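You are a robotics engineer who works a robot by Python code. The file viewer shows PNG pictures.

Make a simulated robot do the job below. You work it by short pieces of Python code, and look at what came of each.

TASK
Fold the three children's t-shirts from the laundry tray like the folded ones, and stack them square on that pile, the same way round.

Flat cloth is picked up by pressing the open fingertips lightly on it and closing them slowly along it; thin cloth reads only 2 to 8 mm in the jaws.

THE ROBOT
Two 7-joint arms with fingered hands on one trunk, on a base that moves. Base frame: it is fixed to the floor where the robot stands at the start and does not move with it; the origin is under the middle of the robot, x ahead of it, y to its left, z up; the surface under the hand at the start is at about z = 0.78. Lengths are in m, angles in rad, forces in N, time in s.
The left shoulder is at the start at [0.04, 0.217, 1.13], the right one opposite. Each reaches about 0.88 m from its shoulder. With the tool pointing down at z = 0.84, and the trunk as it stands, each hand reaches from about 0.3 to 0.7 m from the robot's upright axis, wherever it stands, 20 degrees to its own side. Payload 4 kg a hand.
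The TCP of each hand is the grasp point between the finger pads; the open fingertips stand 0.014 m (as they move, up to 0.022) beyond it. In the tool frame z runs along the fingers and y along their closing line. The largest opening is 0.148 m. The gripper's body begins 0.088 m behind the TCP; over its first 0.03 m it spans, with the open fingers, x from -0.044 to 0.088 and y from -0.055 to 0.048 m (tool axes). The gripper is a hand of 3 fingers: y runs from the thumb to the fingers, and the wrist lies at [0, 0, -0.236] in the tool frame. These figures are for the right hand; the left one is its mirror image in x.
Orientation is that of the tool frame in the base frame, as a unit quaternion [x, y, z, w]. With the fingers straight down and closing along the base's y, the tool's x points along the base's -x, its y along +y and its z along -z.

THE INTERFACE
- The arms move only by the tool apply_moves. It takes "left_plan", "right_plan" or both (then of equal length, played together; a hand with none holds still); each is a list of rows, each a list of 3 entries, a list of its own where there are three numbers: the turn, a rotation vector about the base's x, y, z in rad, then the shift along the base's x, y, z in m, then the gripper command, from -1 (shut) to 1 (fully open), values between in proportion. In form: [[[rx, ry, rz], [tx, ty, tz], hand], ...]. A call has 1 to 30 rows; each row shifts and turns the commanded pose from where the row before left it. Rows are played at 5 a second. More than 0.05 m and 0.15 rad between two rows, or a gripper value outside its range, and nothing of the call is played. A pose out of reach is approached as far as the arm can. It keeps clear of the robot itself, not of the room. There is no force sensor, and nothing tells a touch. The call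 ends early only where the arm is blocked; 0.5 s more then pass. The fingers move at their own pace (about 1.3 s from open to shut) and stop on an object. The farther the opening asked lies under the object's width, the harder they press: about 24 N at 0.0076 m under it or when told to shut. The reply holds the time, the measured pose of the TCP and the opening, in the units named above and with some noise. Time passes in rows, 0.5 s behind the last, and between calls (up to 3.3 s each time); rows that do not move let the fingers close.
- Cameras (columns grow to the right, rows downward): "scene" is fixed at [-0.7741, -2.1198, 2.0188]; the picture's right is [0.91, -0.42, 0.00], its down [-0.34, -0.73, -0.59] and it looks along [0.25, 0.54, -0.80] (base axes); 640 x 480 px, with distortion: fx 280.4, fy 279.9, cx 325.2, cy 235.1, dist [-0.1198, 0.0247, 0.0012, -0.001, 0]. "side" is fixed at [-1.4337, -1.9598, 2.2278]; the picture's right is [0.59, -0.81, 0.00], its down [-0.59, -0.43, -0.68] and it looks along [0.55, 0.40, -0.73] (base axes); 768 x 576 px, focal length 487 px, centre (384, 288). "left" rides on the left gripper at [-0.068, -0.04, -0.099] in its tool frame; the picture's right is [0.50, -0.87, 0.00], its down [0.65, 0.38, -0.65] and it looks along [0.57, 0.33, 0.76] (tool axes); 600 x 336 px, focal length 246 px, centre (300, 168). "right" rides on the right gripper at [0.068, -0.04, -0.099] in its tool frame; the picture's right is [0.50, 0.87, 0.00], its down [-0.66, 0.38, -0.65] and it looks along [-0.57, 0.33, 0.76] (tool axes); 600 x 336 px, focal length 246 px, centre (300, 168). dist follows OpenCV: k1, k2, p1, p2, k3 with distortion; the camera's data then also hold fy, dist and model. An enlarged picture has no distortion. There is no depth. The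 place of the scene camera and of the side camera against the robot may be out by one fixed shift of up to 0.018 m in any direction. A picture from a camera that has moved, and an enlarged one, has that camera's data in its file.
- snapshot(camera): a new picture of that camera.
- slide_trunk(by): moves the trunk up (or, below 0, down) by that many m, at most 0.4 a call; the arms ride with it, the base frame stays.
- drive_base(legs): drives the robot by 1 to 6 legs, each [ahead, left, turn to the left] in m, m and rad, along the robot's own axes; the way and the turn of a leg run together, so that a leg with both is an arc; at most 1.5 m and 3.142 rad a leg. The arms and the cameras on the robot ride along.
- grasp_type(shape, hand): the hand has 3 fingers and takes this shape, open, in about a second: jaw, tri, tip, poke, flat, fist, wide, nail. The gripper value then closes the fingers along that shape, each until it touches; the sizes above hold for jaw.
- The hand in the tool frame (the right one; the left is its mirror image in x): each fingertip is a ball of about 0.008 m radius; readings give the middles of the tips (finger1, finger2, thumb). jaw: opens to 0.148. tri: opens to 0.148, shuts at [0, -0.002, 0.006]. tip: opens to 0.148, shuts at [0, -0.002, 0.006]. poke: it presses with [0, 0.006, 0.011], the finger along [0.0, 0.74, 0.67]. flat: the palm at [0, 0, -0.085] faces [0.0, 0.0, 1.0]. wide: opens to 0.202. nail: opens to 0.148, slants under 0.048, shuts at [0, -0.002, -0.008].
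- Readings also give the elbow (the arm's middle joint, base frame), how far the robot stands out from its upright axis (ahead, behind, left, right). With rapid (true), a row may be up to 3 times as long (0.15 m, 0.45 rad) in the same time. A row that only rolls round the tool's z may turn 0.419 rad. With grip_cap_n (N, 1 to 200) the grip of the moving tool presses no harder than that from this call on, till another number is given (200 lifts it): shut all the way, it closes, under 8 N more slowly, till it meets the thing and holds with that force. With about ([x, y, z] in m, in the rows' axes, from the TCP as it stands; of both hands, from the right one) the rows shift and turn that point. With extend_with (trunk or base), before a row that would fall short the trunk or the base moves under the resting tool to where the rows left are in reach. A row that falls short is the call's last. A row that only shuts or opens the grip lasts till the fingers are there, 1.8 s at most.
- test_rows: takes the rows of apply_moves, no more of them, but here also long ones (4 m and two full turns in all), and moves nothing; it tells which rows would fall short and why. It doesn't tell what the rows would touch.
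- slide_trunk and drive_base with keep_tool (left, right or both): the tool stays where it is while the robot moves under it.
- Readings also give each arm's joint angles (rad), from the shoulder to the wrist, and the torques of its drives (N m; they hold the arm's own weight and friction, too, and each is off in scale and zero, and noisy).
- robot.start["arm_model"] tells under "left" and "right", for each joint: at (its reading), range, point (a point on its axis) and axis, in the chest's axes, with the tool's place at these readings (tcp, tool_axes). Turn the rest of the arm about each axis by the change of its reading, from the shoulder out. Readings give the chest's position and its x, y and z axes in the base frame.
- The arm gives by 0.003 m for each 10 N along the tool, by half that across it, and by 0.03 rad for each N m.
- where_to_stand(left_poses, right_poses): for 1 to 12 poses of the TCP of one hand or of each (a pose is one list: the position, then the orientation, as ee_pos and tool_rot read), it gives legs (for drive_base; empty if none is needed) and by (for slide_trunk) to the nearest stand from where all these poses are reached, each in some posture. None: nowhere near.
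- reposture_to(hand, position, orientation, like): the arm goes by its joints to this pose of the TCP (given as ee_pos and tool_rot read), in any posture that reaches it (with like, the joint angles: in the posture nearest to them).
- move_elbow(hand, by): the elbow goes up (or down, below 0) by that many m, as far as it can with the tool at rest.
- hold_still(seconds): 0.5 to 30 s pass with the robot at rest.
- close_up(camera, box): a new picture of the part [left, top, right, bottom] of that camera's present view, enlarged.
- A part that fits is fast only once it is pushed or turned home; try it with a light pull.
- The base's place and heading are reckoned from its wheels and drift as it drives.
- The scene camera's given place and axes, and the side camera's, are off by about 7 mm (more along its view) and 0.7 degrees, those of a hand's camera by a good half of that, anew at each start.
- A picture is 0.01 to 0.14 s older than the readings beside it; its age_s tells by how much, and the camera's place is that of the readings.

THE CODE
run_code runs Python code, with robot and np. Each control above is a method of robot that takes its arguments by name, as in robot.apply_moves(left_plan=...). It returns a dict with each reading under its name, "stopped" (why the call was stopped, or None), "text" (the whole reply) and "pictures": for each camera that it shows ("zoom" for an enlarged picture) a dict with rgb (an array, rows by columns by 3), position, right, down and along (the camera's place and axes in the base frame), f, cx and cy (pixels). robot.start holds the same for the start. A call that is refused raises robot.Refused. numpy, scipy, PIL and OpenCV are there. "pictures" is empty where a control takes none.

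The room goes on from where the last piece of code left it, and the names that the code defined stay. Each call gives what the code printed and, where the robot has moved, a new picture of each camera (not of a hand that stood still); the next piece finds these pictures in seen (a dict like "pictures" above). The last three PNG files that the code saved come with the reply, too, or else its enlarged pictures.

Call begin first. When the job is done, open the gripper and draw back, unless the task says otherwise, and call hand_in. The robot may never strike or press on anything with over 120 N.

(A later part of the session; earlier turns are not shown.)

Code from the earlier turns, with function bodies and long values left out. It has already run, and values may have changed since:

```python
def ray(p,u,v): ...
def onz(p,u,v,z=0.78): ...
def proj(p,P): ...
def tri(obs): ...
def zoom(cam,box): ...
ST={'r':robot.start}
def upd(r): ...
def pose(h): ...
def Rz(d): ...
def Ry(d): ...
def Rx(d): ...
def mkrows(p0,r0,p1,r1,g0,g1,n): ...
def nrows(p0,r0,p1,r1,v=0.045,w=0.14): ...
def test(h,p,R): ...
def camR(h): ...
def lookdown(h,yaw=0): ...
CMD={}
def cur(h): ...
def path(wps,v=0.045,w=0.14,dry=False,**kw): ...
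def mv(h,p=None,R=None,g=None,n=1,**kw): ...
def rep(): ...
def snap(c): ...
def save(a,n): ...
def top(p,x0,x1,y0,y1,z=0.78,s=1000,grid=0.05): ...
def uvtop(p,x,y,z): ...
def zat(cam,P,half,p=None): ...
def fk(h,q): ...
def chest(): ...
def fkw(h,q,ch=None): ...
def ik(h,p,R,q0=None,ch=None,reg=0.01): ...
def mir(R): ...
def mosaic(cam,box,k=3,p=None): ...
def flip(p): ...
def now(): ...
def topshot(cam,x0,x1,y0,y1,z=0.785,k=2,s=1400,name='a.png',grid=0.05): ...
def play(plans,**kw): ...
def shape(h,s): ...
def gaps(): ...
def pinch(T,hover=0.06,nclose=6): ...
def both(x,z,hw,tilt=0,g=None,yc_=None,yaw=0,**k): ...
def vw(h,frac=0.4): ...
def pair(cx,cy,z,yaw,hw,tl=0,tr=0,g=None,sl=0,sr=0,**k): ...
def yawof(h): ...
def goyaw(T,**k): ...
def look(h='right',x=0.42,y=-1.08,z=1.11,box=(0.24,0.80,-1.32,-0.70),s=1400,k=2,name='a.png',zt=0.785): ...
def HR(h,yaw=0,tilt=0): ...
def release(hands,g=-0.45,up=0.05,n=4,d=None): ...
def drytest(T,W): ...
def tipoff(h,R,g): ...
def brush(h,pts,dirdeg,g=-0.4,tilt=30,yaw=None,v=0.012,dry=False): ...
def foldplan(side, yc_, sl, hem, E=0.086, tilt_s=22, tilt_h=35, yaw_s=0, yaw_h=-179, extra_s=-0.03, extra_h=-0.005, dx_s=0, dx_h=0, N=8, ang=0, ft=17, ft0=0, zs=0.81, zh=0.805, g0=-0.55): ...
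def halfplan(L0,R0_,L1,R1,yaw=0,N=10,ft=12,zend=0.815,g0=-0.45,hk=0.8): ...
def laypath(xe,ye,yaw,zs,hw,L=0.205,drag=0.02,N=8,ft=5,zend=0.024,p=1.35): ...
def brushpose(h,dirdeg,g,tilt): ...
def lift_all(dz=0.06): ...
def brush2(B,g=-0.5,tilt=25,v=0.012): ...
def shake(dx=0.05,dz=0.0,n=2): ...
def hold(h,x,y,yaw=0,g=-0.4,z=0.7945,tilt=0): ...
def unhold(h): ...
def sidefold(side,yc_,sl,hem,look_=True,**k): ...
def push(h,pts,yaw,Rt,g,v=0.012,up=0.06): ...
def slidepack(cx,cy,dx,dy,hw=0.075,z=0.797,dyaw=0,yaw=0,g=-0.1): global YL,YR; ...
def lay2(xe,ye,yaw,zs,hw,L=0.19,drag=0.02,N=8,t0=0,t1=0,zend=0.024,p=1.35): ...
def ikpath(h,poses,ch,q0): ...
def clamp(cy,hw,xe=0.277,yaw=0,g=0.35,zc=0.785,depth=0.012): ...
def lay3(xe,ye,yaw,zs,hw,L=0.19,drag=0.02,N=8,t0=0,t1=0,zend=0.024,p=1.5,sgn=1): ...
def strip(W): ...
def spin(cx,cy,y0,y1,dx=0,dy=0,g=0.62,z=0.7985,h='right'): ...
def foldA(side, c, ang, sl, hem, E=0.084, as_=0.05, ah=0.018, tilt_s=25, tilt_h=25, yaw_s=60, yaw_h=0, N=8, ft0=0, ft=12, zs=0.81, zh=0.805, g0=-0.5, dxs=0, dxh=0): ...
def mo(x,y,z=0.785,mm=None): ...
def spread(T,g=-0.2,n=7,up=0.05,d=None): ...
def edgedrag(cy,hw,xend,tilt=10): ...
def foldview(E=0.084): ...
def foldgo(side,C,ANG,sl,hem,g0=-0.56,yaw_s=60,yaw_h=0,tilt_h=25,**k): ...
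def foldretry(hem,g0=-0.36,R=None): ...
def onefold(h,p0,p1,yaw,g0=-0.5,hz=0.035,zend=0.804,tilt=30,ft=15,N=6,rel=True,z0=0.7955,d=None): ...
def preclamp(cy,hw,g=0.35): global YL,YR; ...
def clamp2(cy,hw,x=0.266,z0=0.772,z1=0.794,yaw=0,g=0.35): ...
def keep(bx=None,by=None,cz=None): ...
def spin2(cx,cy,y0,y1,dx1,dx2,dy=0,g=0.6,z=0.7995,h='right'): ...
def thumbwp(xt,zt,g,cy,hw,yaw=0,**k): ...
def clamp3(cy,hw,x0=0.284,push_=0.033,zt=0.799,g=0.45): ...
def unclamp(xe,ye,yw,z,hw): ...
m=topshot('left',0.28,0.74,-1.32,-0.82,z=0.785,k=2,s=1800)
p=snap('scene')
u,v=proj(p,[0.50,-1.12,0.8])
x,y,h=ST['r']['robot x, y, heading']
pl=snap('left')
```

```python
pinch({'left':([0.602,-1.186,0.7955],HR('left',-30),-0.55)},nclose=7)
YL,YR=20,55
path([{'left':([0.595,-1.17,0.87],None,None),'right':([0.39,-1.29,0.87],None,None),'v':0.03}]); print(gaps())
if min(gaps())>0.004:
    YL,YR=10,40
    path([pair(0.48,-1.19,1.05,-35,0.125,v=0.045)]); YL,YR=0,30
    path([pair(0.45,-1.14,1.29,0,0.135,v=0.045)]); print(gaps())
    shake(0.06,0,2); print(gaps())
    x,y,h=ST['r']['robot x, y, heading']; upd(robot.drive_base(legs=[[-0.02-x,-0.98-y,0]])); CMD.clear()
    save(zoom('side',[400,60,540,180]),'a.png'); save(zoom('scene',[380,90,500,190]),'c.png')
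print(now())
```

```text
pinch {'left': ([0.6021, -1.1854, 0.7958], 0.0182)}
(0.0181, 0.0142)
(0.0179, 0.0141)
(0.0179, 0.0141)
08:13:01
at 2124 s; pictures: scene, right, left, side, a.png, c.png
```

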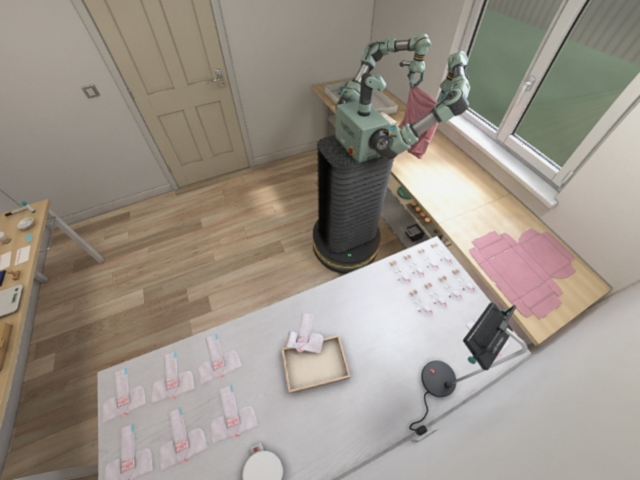

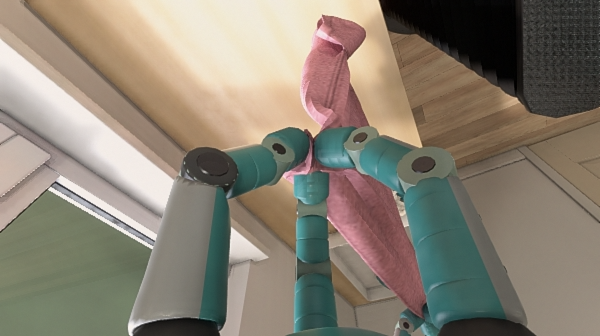

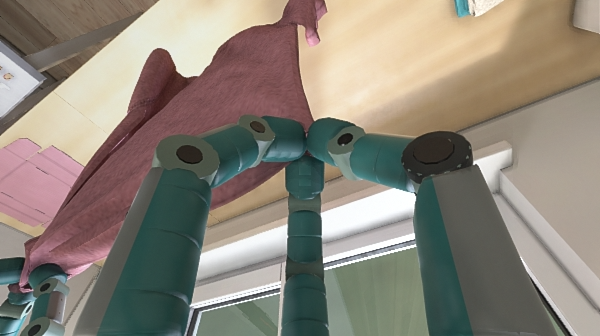

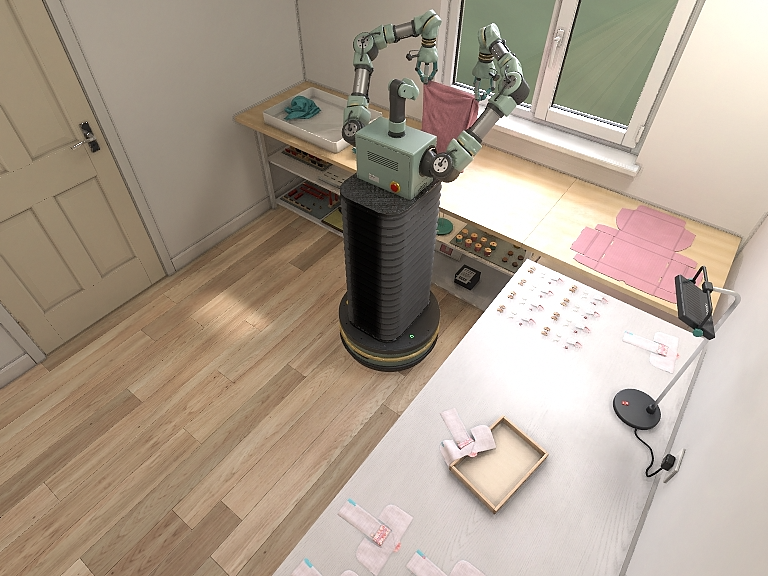

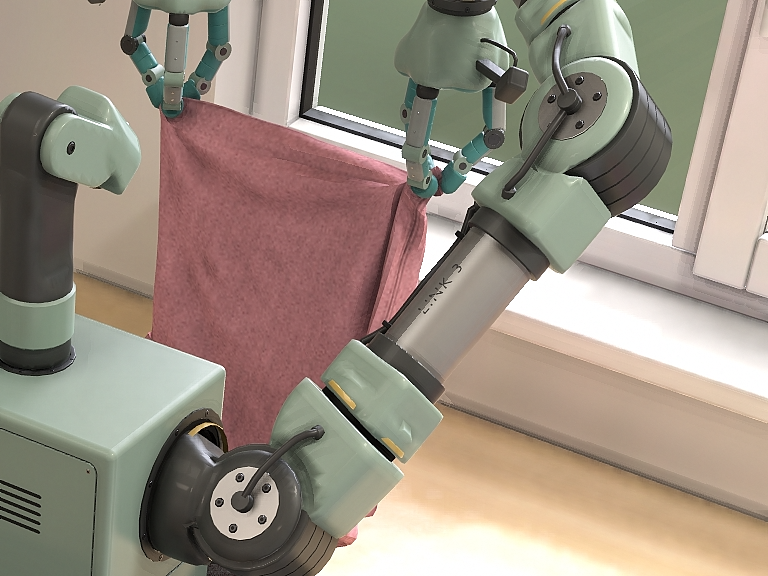

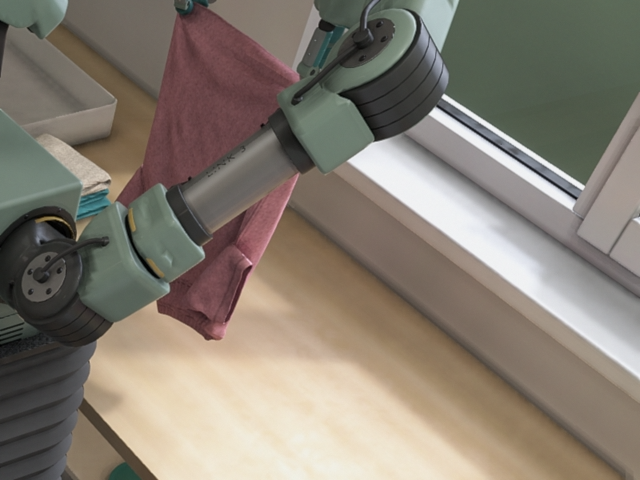

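```python
p=snap('scene'); u,v=proj(p,[0.42,-0.98,0.88]); save(zoom('scene',[int(u-20),int(v-15),int(u+20),int(v+15)]),'c.png')
YL,YR=0,30
if edgedrag(-0.98,0.135,0.66,tilt=4):
    release(['left','right'],g=-0.4,up=0.05,d={'left':[-0.005,0,0],'right':[-0.005,0,0]})
    save(np.vstack([snap('left')['rgb'],snap('right')['rgb']]),'b.png')
    m=look(x=0.41,box=(0.22,0.78,-1.30,-0.66),s=1500)
print(now())
```

```text
(0.0178, 0.0141)
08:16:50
at 2149 s; pictures: scene, right, left, side, c.png, b.png, a.png
```

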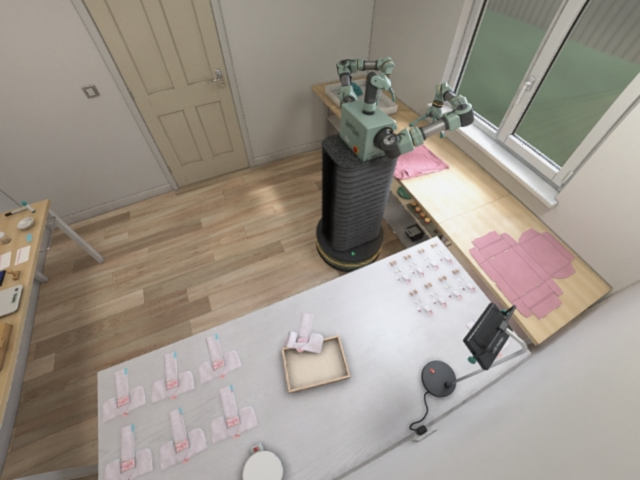

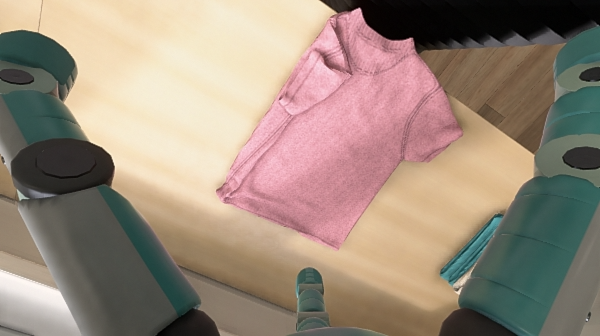

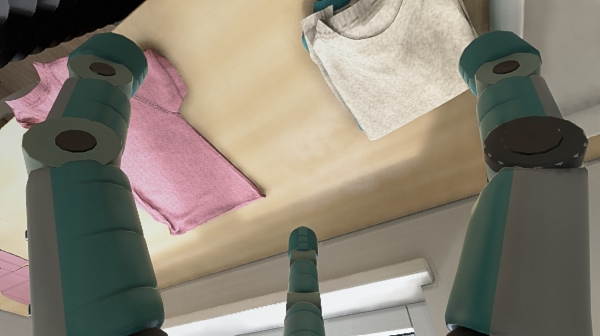

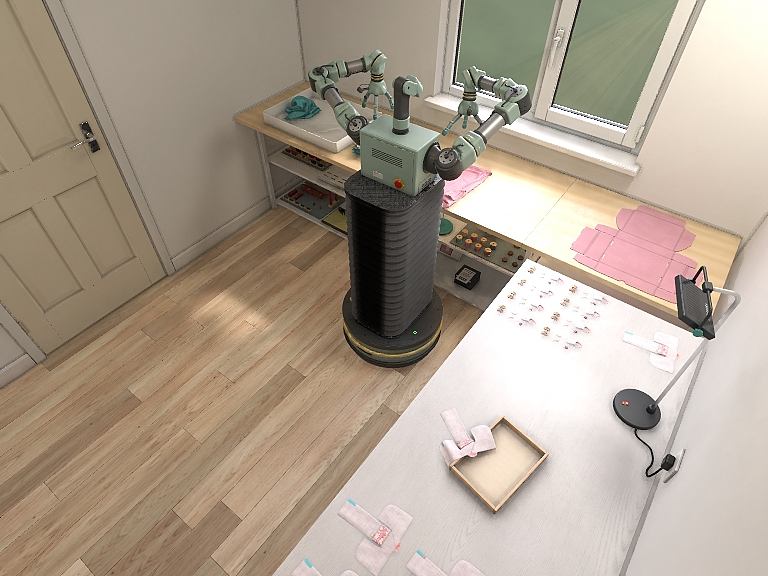

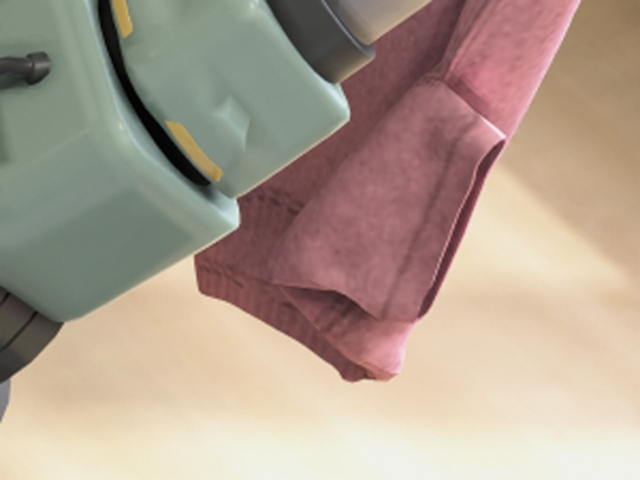

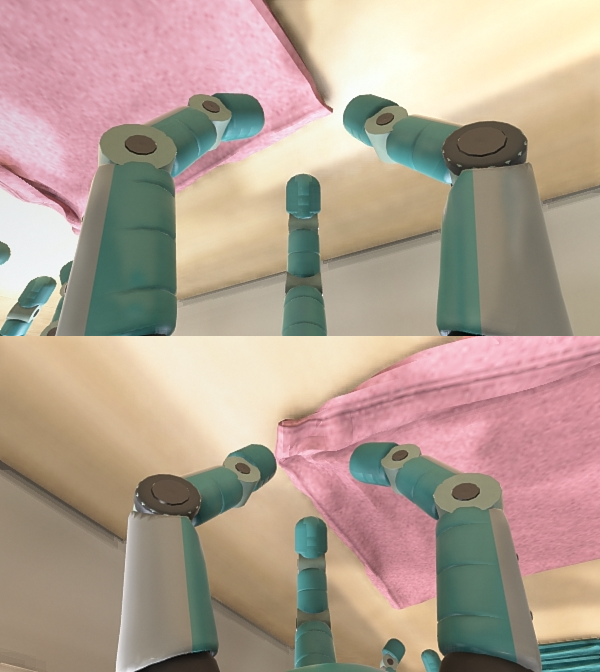

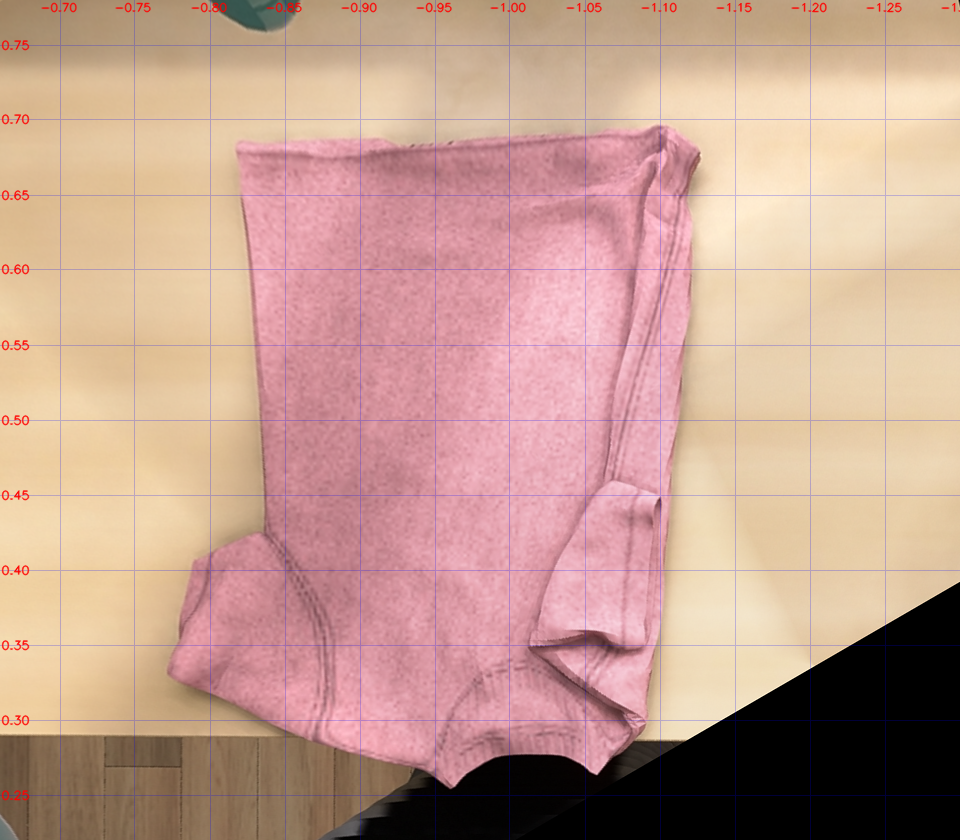

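```python
shape('right','jaw')
goyaw({'right':([0.34,-1.06,0.89],60,None,1)})
pr=snap('right'); save(zat('right',[0.30,-1.0,0.785],0.05,pr),'b.png')
```

```text
at 2152 s; pictures: scene, right, side, b.png
```

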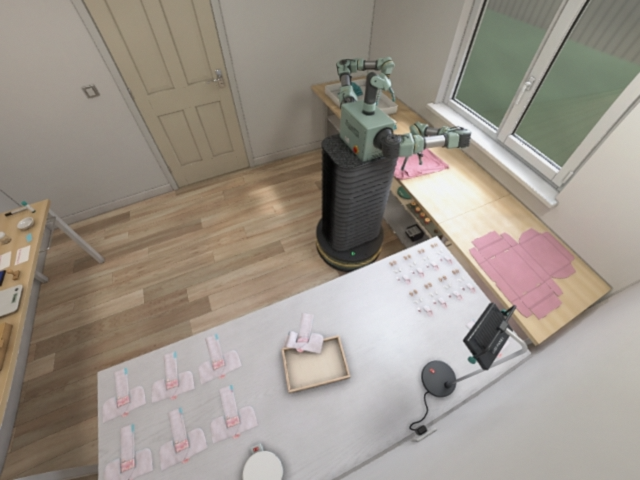

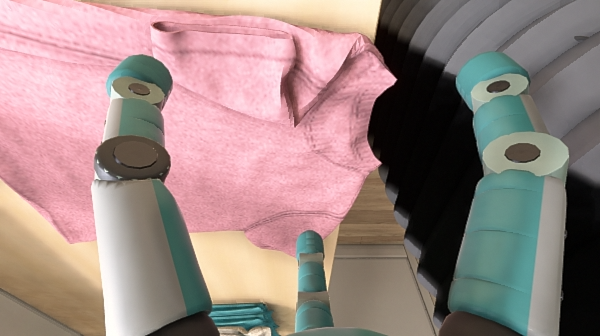

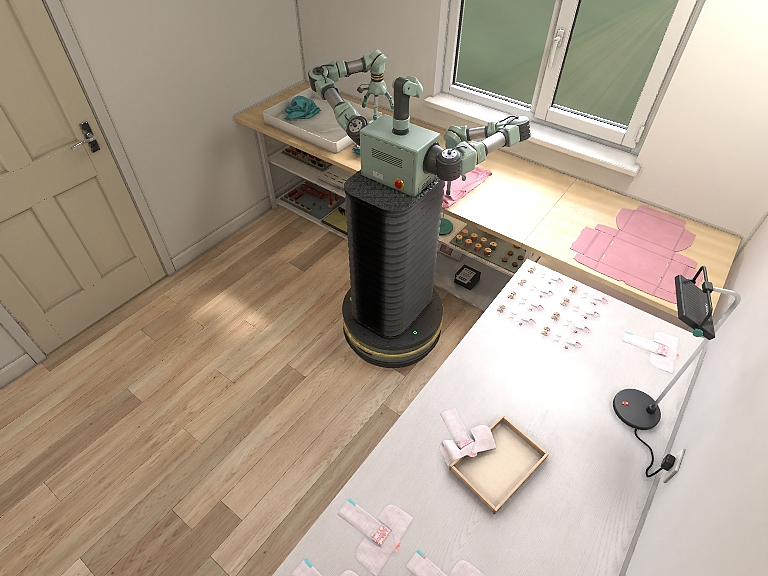

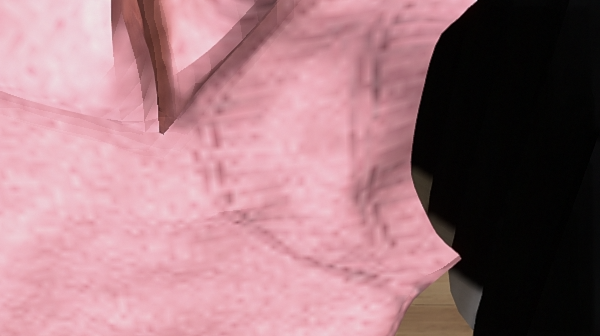

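```python
def sview(name='b.png'):
    z=zoom('scene',[385,122,470,186]); im=top(z,0.20,0.72,-1.22,-0.78,0.788,1500); save(im,name); return z
ok=onefold('right',(0.652,-1.101),(0.648,-0.985),60,g0=-0.48,rel=False,ft=10,tilt=8,hz=0.045,zend=0.808)
save(sview(),'c.png'); print(ok,now())
```

```text
pinch {'right': ([0.6504, -1.1007, 0.7977], 0.0133)}
0.011
0.011
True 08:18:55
at 2165 s; pictures: scene, right, side, b.png, c.png
```

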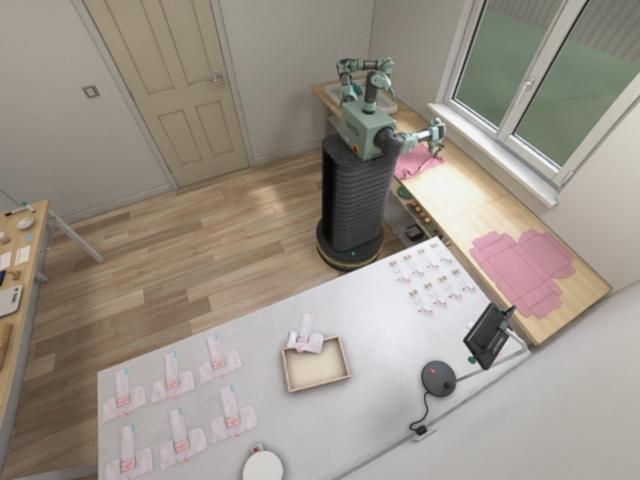

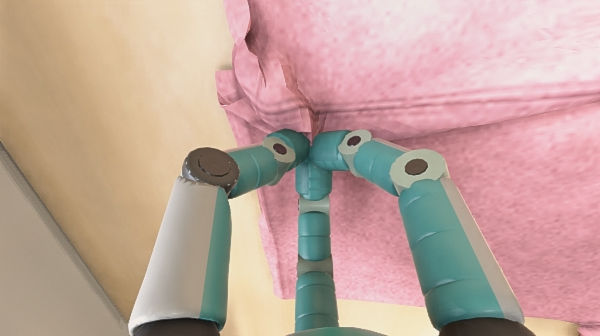

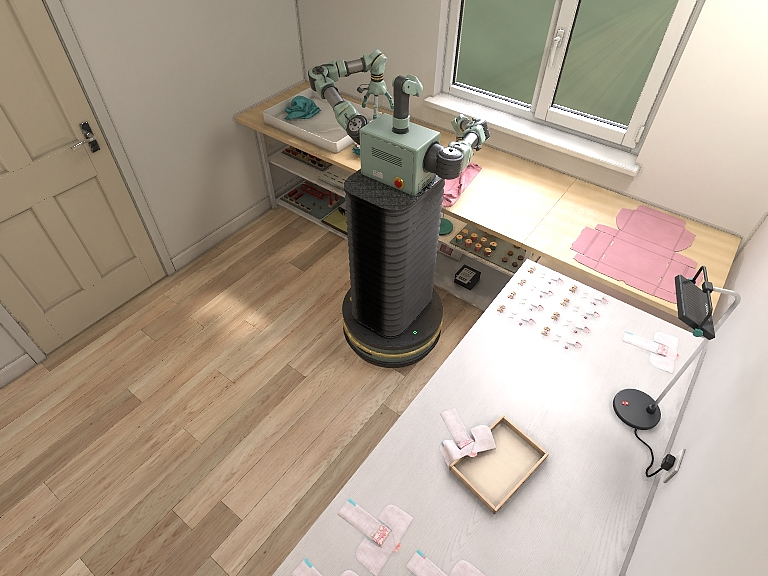

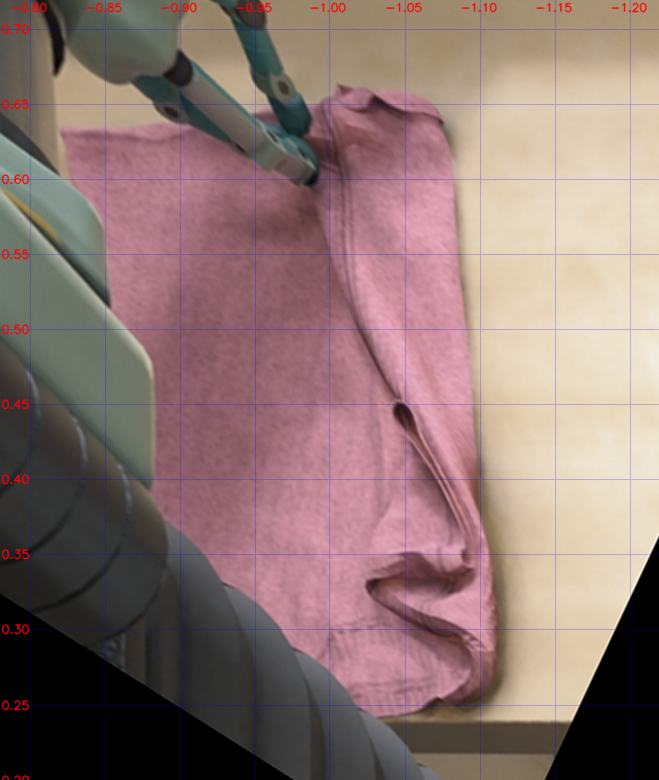

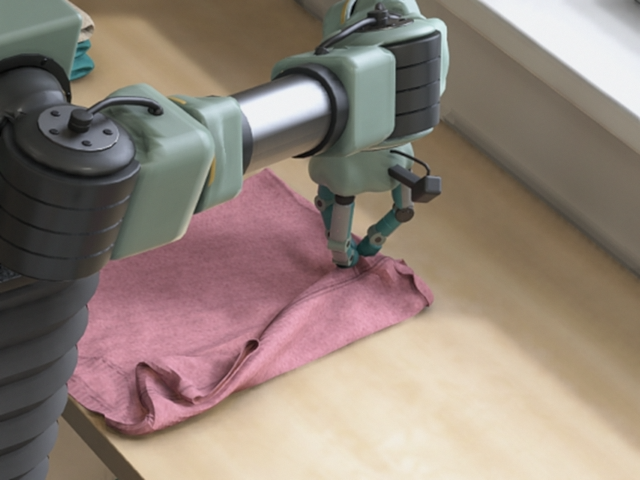

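```python
path([{'right':([0.648,-0.98,0.845],None,None),'v':0.02},{'right':([0.649,-0.955,0.835],None,None),'v':0.015},{'right':([0.65,-0.94,0.808],None,None),'v':0.015}]); print(gaps())
release(['right'],g=-0.5,up=0.045,d={'right':[-0.005,0.01,0]})
m=look(x=0.41,y=-1.06,box=(0.22,0.78,-1.20,-0.70),s=1700); save(zoom('scene',[385,125,465,185]),'c.png'); print(now())
```

```text
(0.1472, 0.011)
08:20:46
at 2177 s; pictures: scene, right, side, a.png, c.png
```

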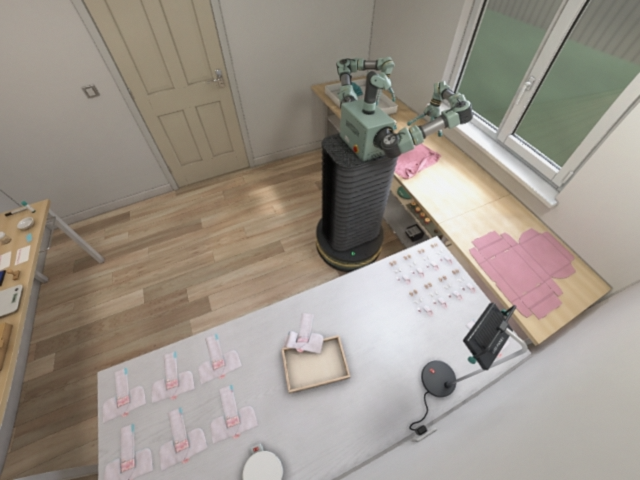

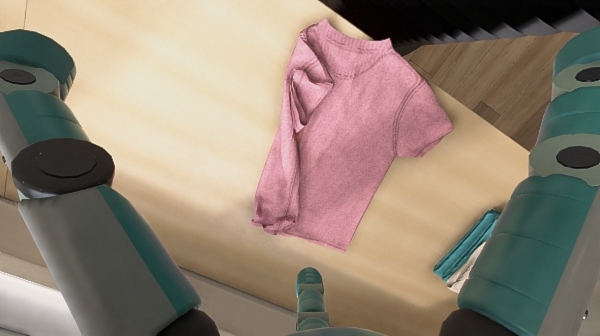

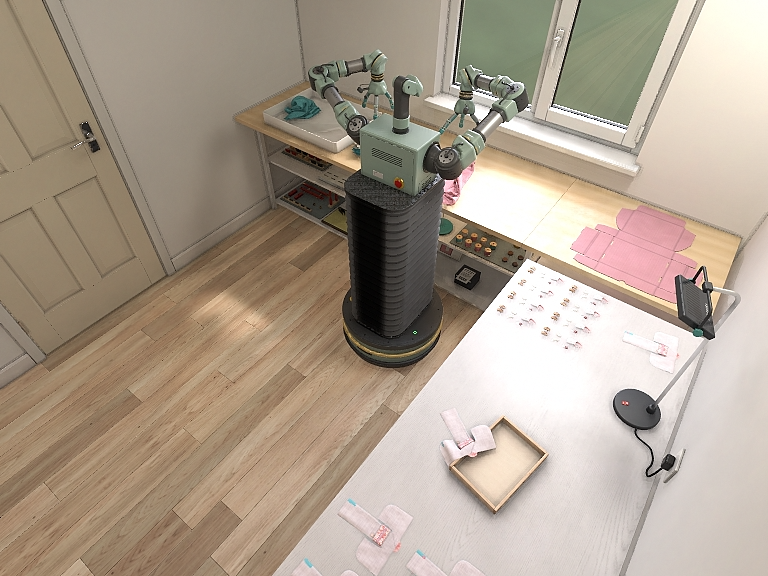

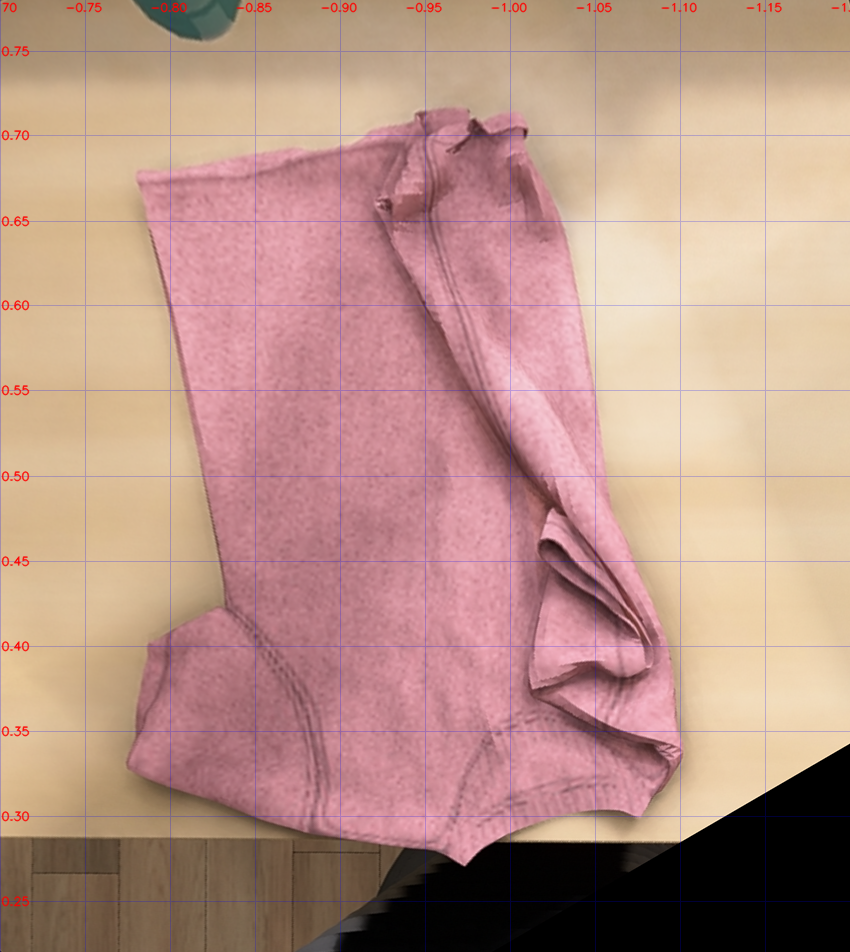

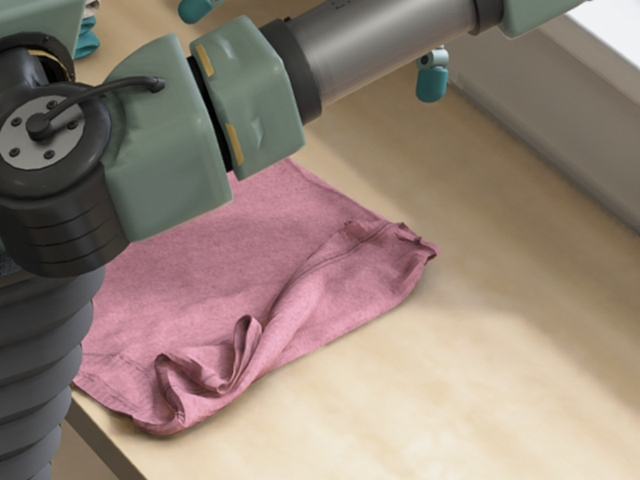

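```python
shape('right','jaw')
RH=Rx(35)*HR('right',0)
goyaw({'right':([0.36,-1.11,0.88],0,Rx(35),-1)})
path([{'right':([0.352,-1.088,0.83],RH,-1),'v':0.03},{'right':([0.352,-1.088,0.8025],RH,-1),'v':0.012}])
print(ST['r']['right_ee_pos'])
ok=brush2({'left':([[0.428,-1.088,0.805],[0.425,-1.05,0.803],[0.42,-1.0,0.799],[0.415,-0.92,0.795]],95)},g=-0.6,tilt=28)
path([{'right':(cur('right')[0]+[0.015,-0.01,0.06],None,None),'v':0.025}])
m=look(x=0.41,y=-1.06,box=(0.22,0.78,-1.20,-0.70),s=1700); save(zoom('scene',[385,125,465,185]),'c.png'); print(ok,now())
```

```text
[0.3497, -1.0889, 0.8066]
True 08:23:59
at 2205 s; pictures: scene, side, a.png, c.png
```

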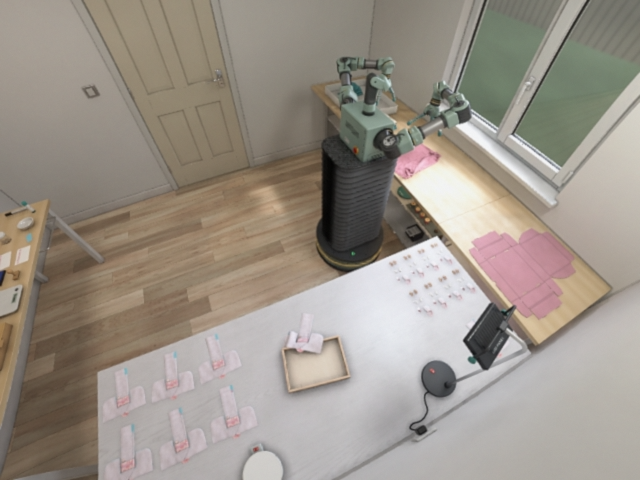

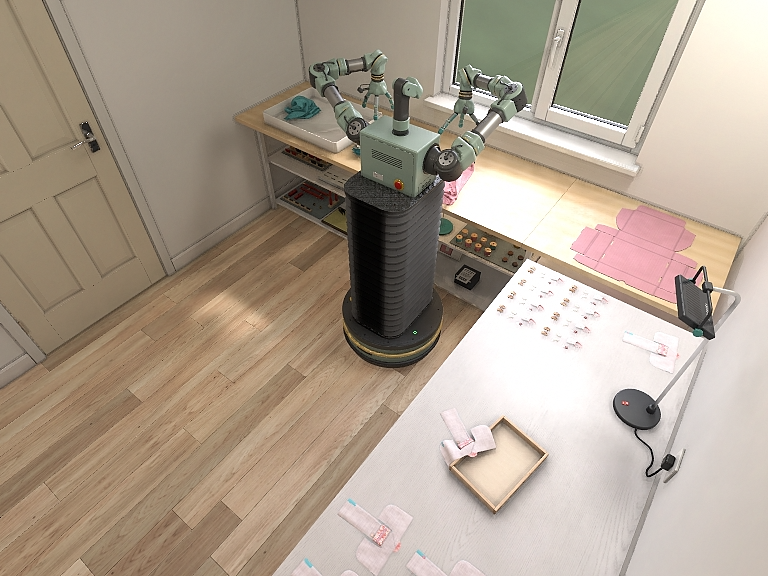

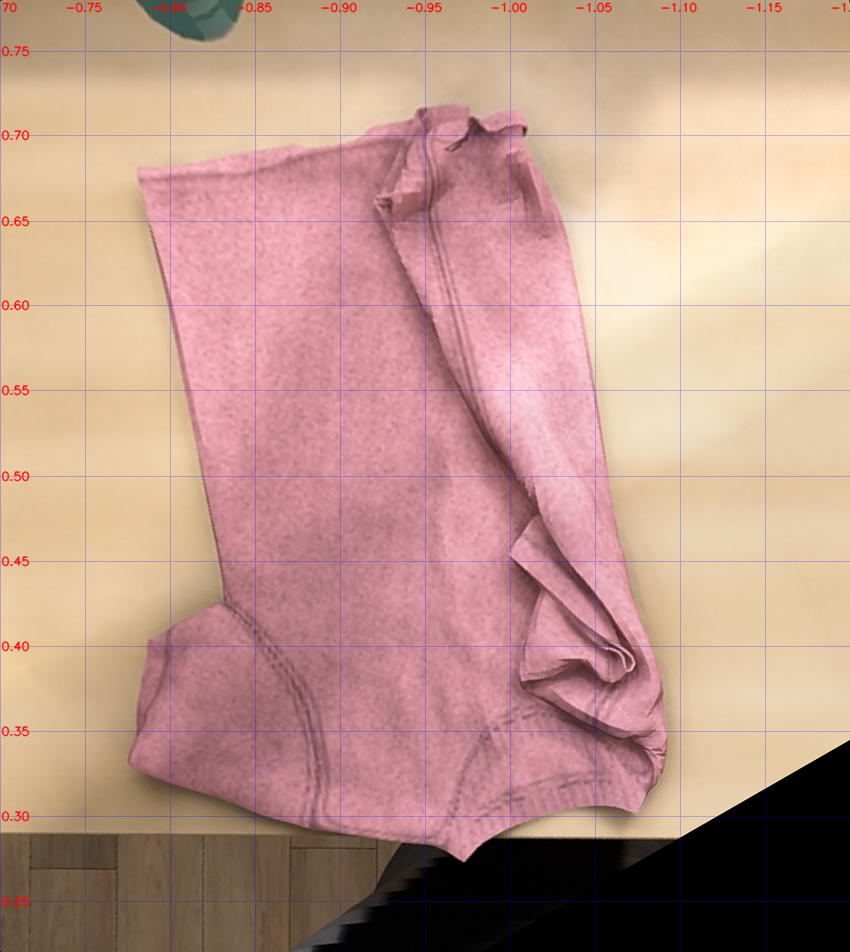

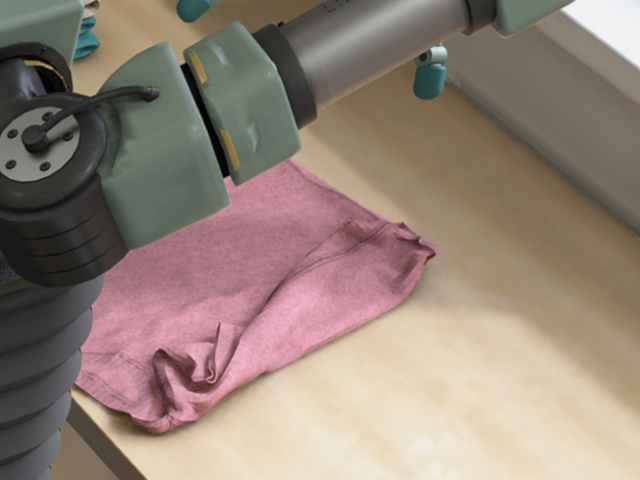

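```python
shape('right','jaw')
goyaw({'right':([0.39,-1.15,0.88],60,None,1)})
pr=snap('right'); zr=zat('right',[0.40,-1.05,0.80],0.05,pr); save(zr,'b.png')
save(np.hstack([top(m,0.32,0.50,-1.12,-0.96,0.805,3000,0.02),top(zr,0.32,0.50,-1.12,-0.96,0.805,3000,0.02)]),'a.png'); print(m['position'],zr['position'])
```

```text
[ 0.3669 -1.0823  1.2306] [ 0.3856 -1.2289  0.9826]
at 2209 s; pictures: scene, right, side, b.png, a.png
```

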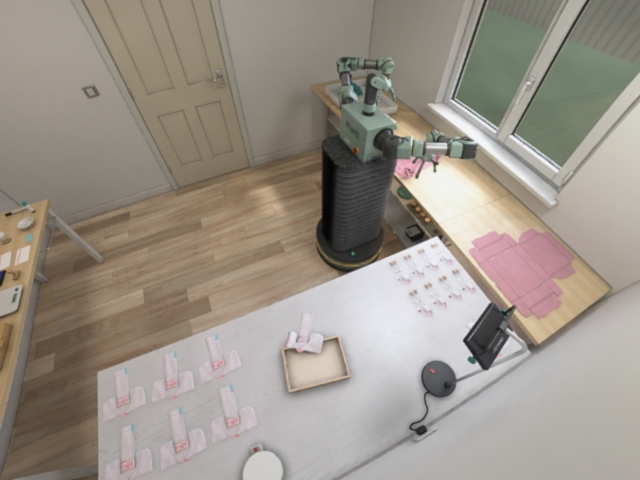

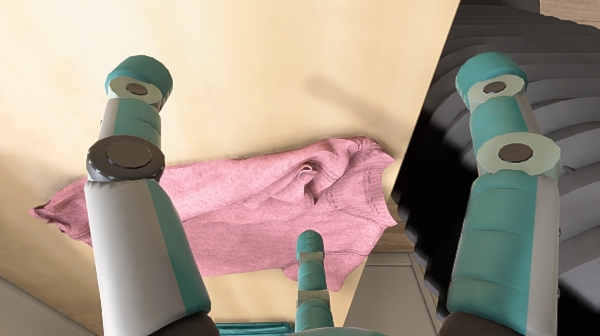

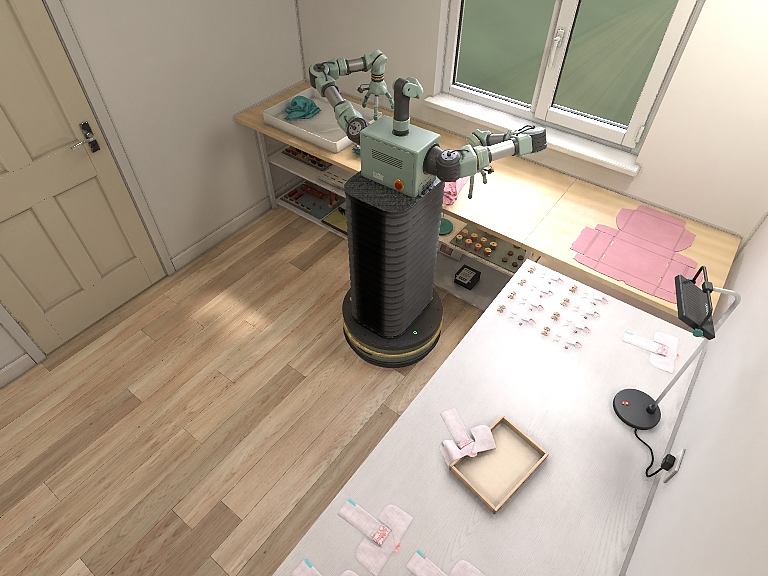

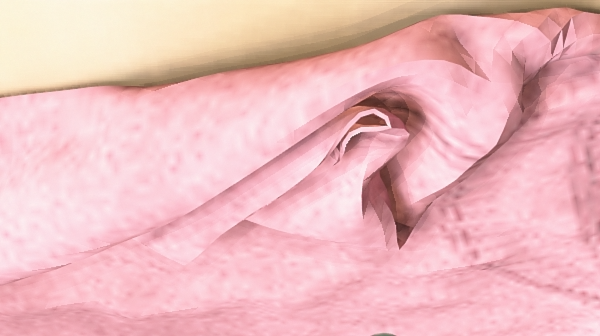

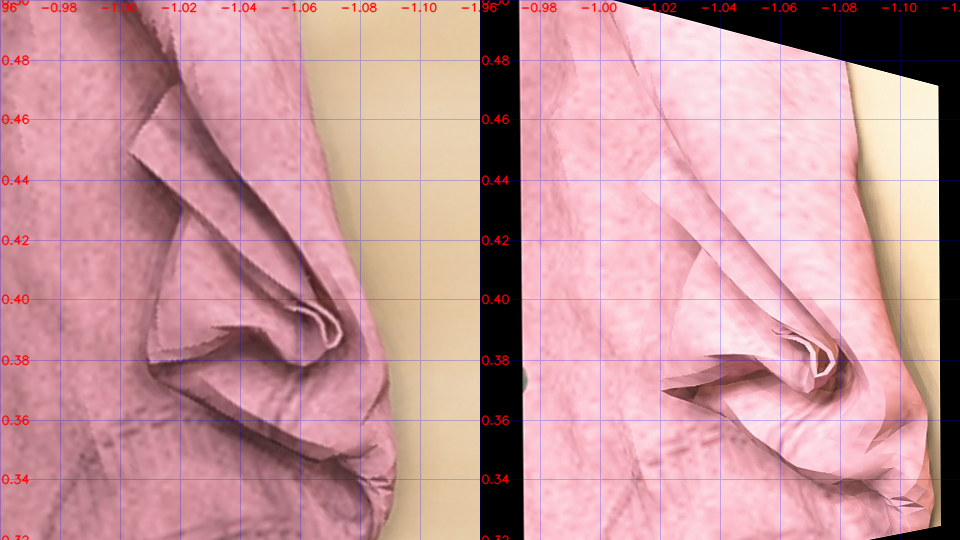

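```python
C=np.array([0.5,-0.973]); ANG=12.6; FT=15
foldgo(1,C,ANG,(0.358,-0.803),(0.648,-0.817),g0=-0.48,yaw_s=-8,yaw_h=47,tilt_h=8,as_=0.035,ah=-0.03,zs=0.816,zh=0.808); print(now())
```

```text
pinch {'right': ([0.3542, -0.8017, 0.7978], 0.0171)}
pinch {'left': ([0.6468, -0.8174, 0.7963], 0.018)}
(0.0177, 0.0138)
(0.0173, 0.0138) [ 0.4   -0.989  0.816] [ 0.67  -0.916  0.808]
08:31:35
at 2231 s; pictures: scene, right, left, side, a.png, c.png
```

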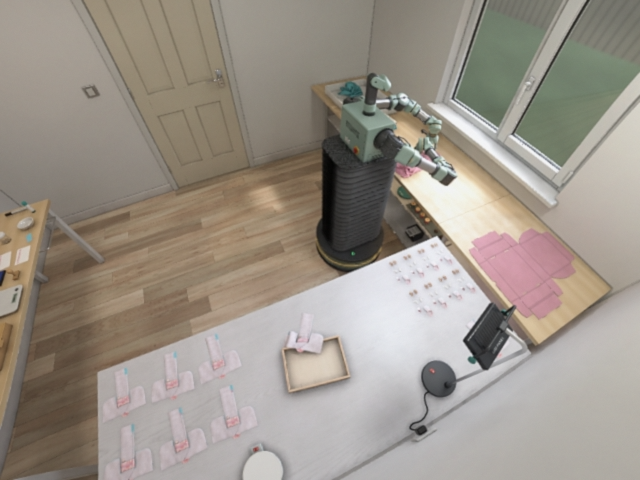

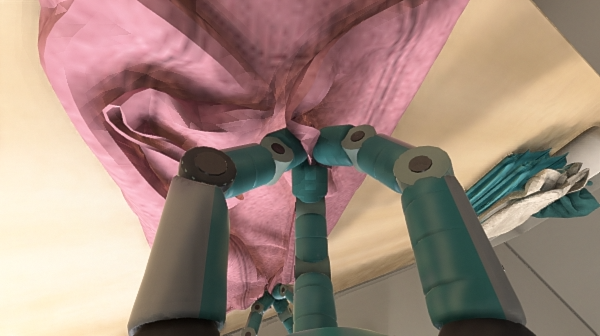

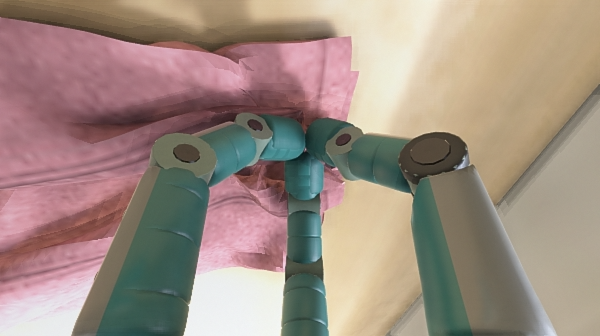

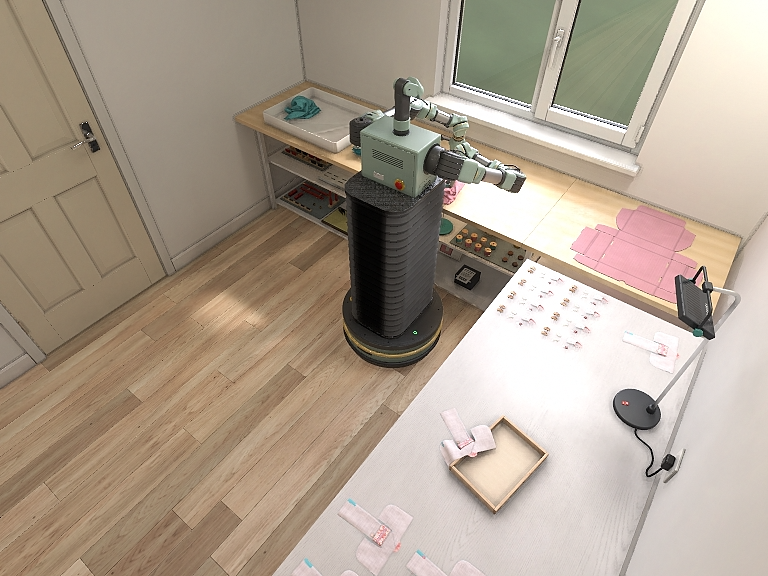

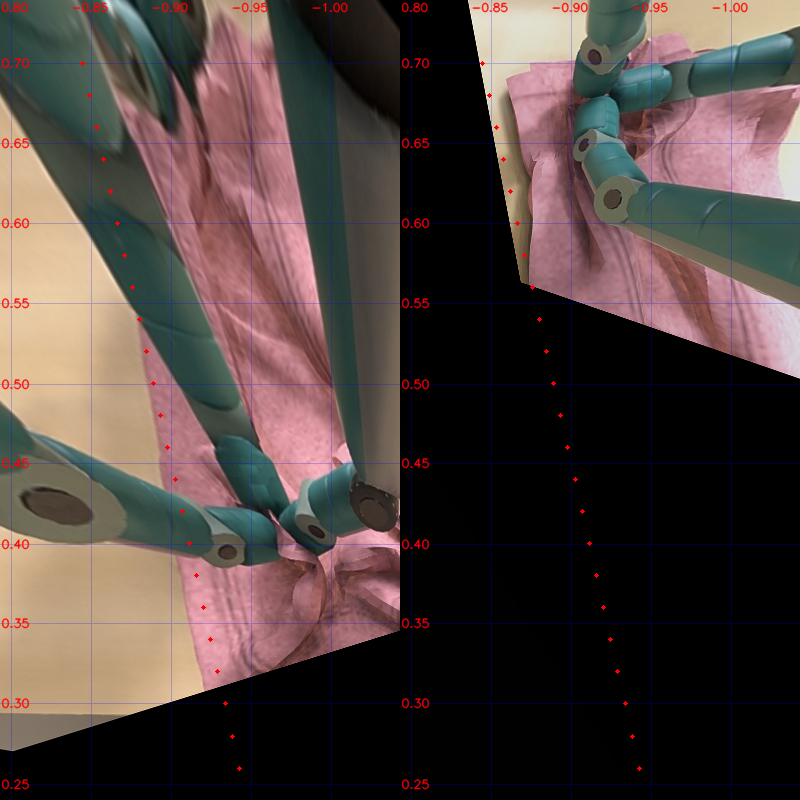

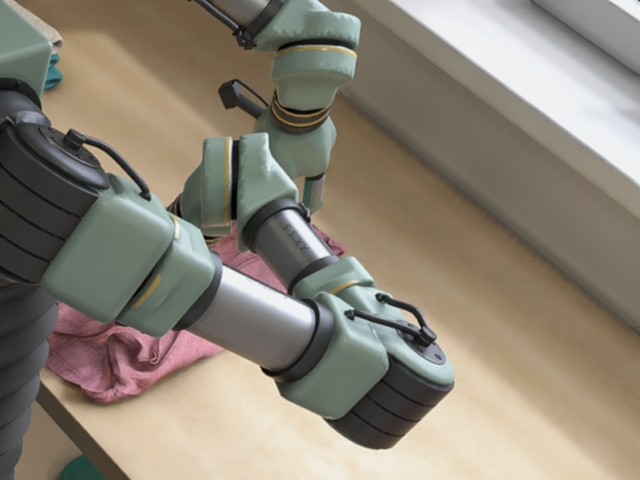

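```python
path([{'left':([0.667,-0.902,0.806],None,None),'v':0.01}])
release(['left','right'],g=-0.45,up=0.05,d={'left':[-0.005,0.0,0],'right':[0,-0.012,0]})
path([{'right':([0.40,-1.10,0.95],HR('right',0),None),'left':([0.58,-0.82,0.95],HR('left',-20),None)}])
m=look(x=0.41,y=-1.05,box=(0.22,0.78,-1.16,-0.76),s=1700); save(zoom('scene',[385,125,465,185]),'c.png'); print(now())
```

```text
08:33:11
at 2241 s; pictures: scene, right, left, side, a.png, c.png
```

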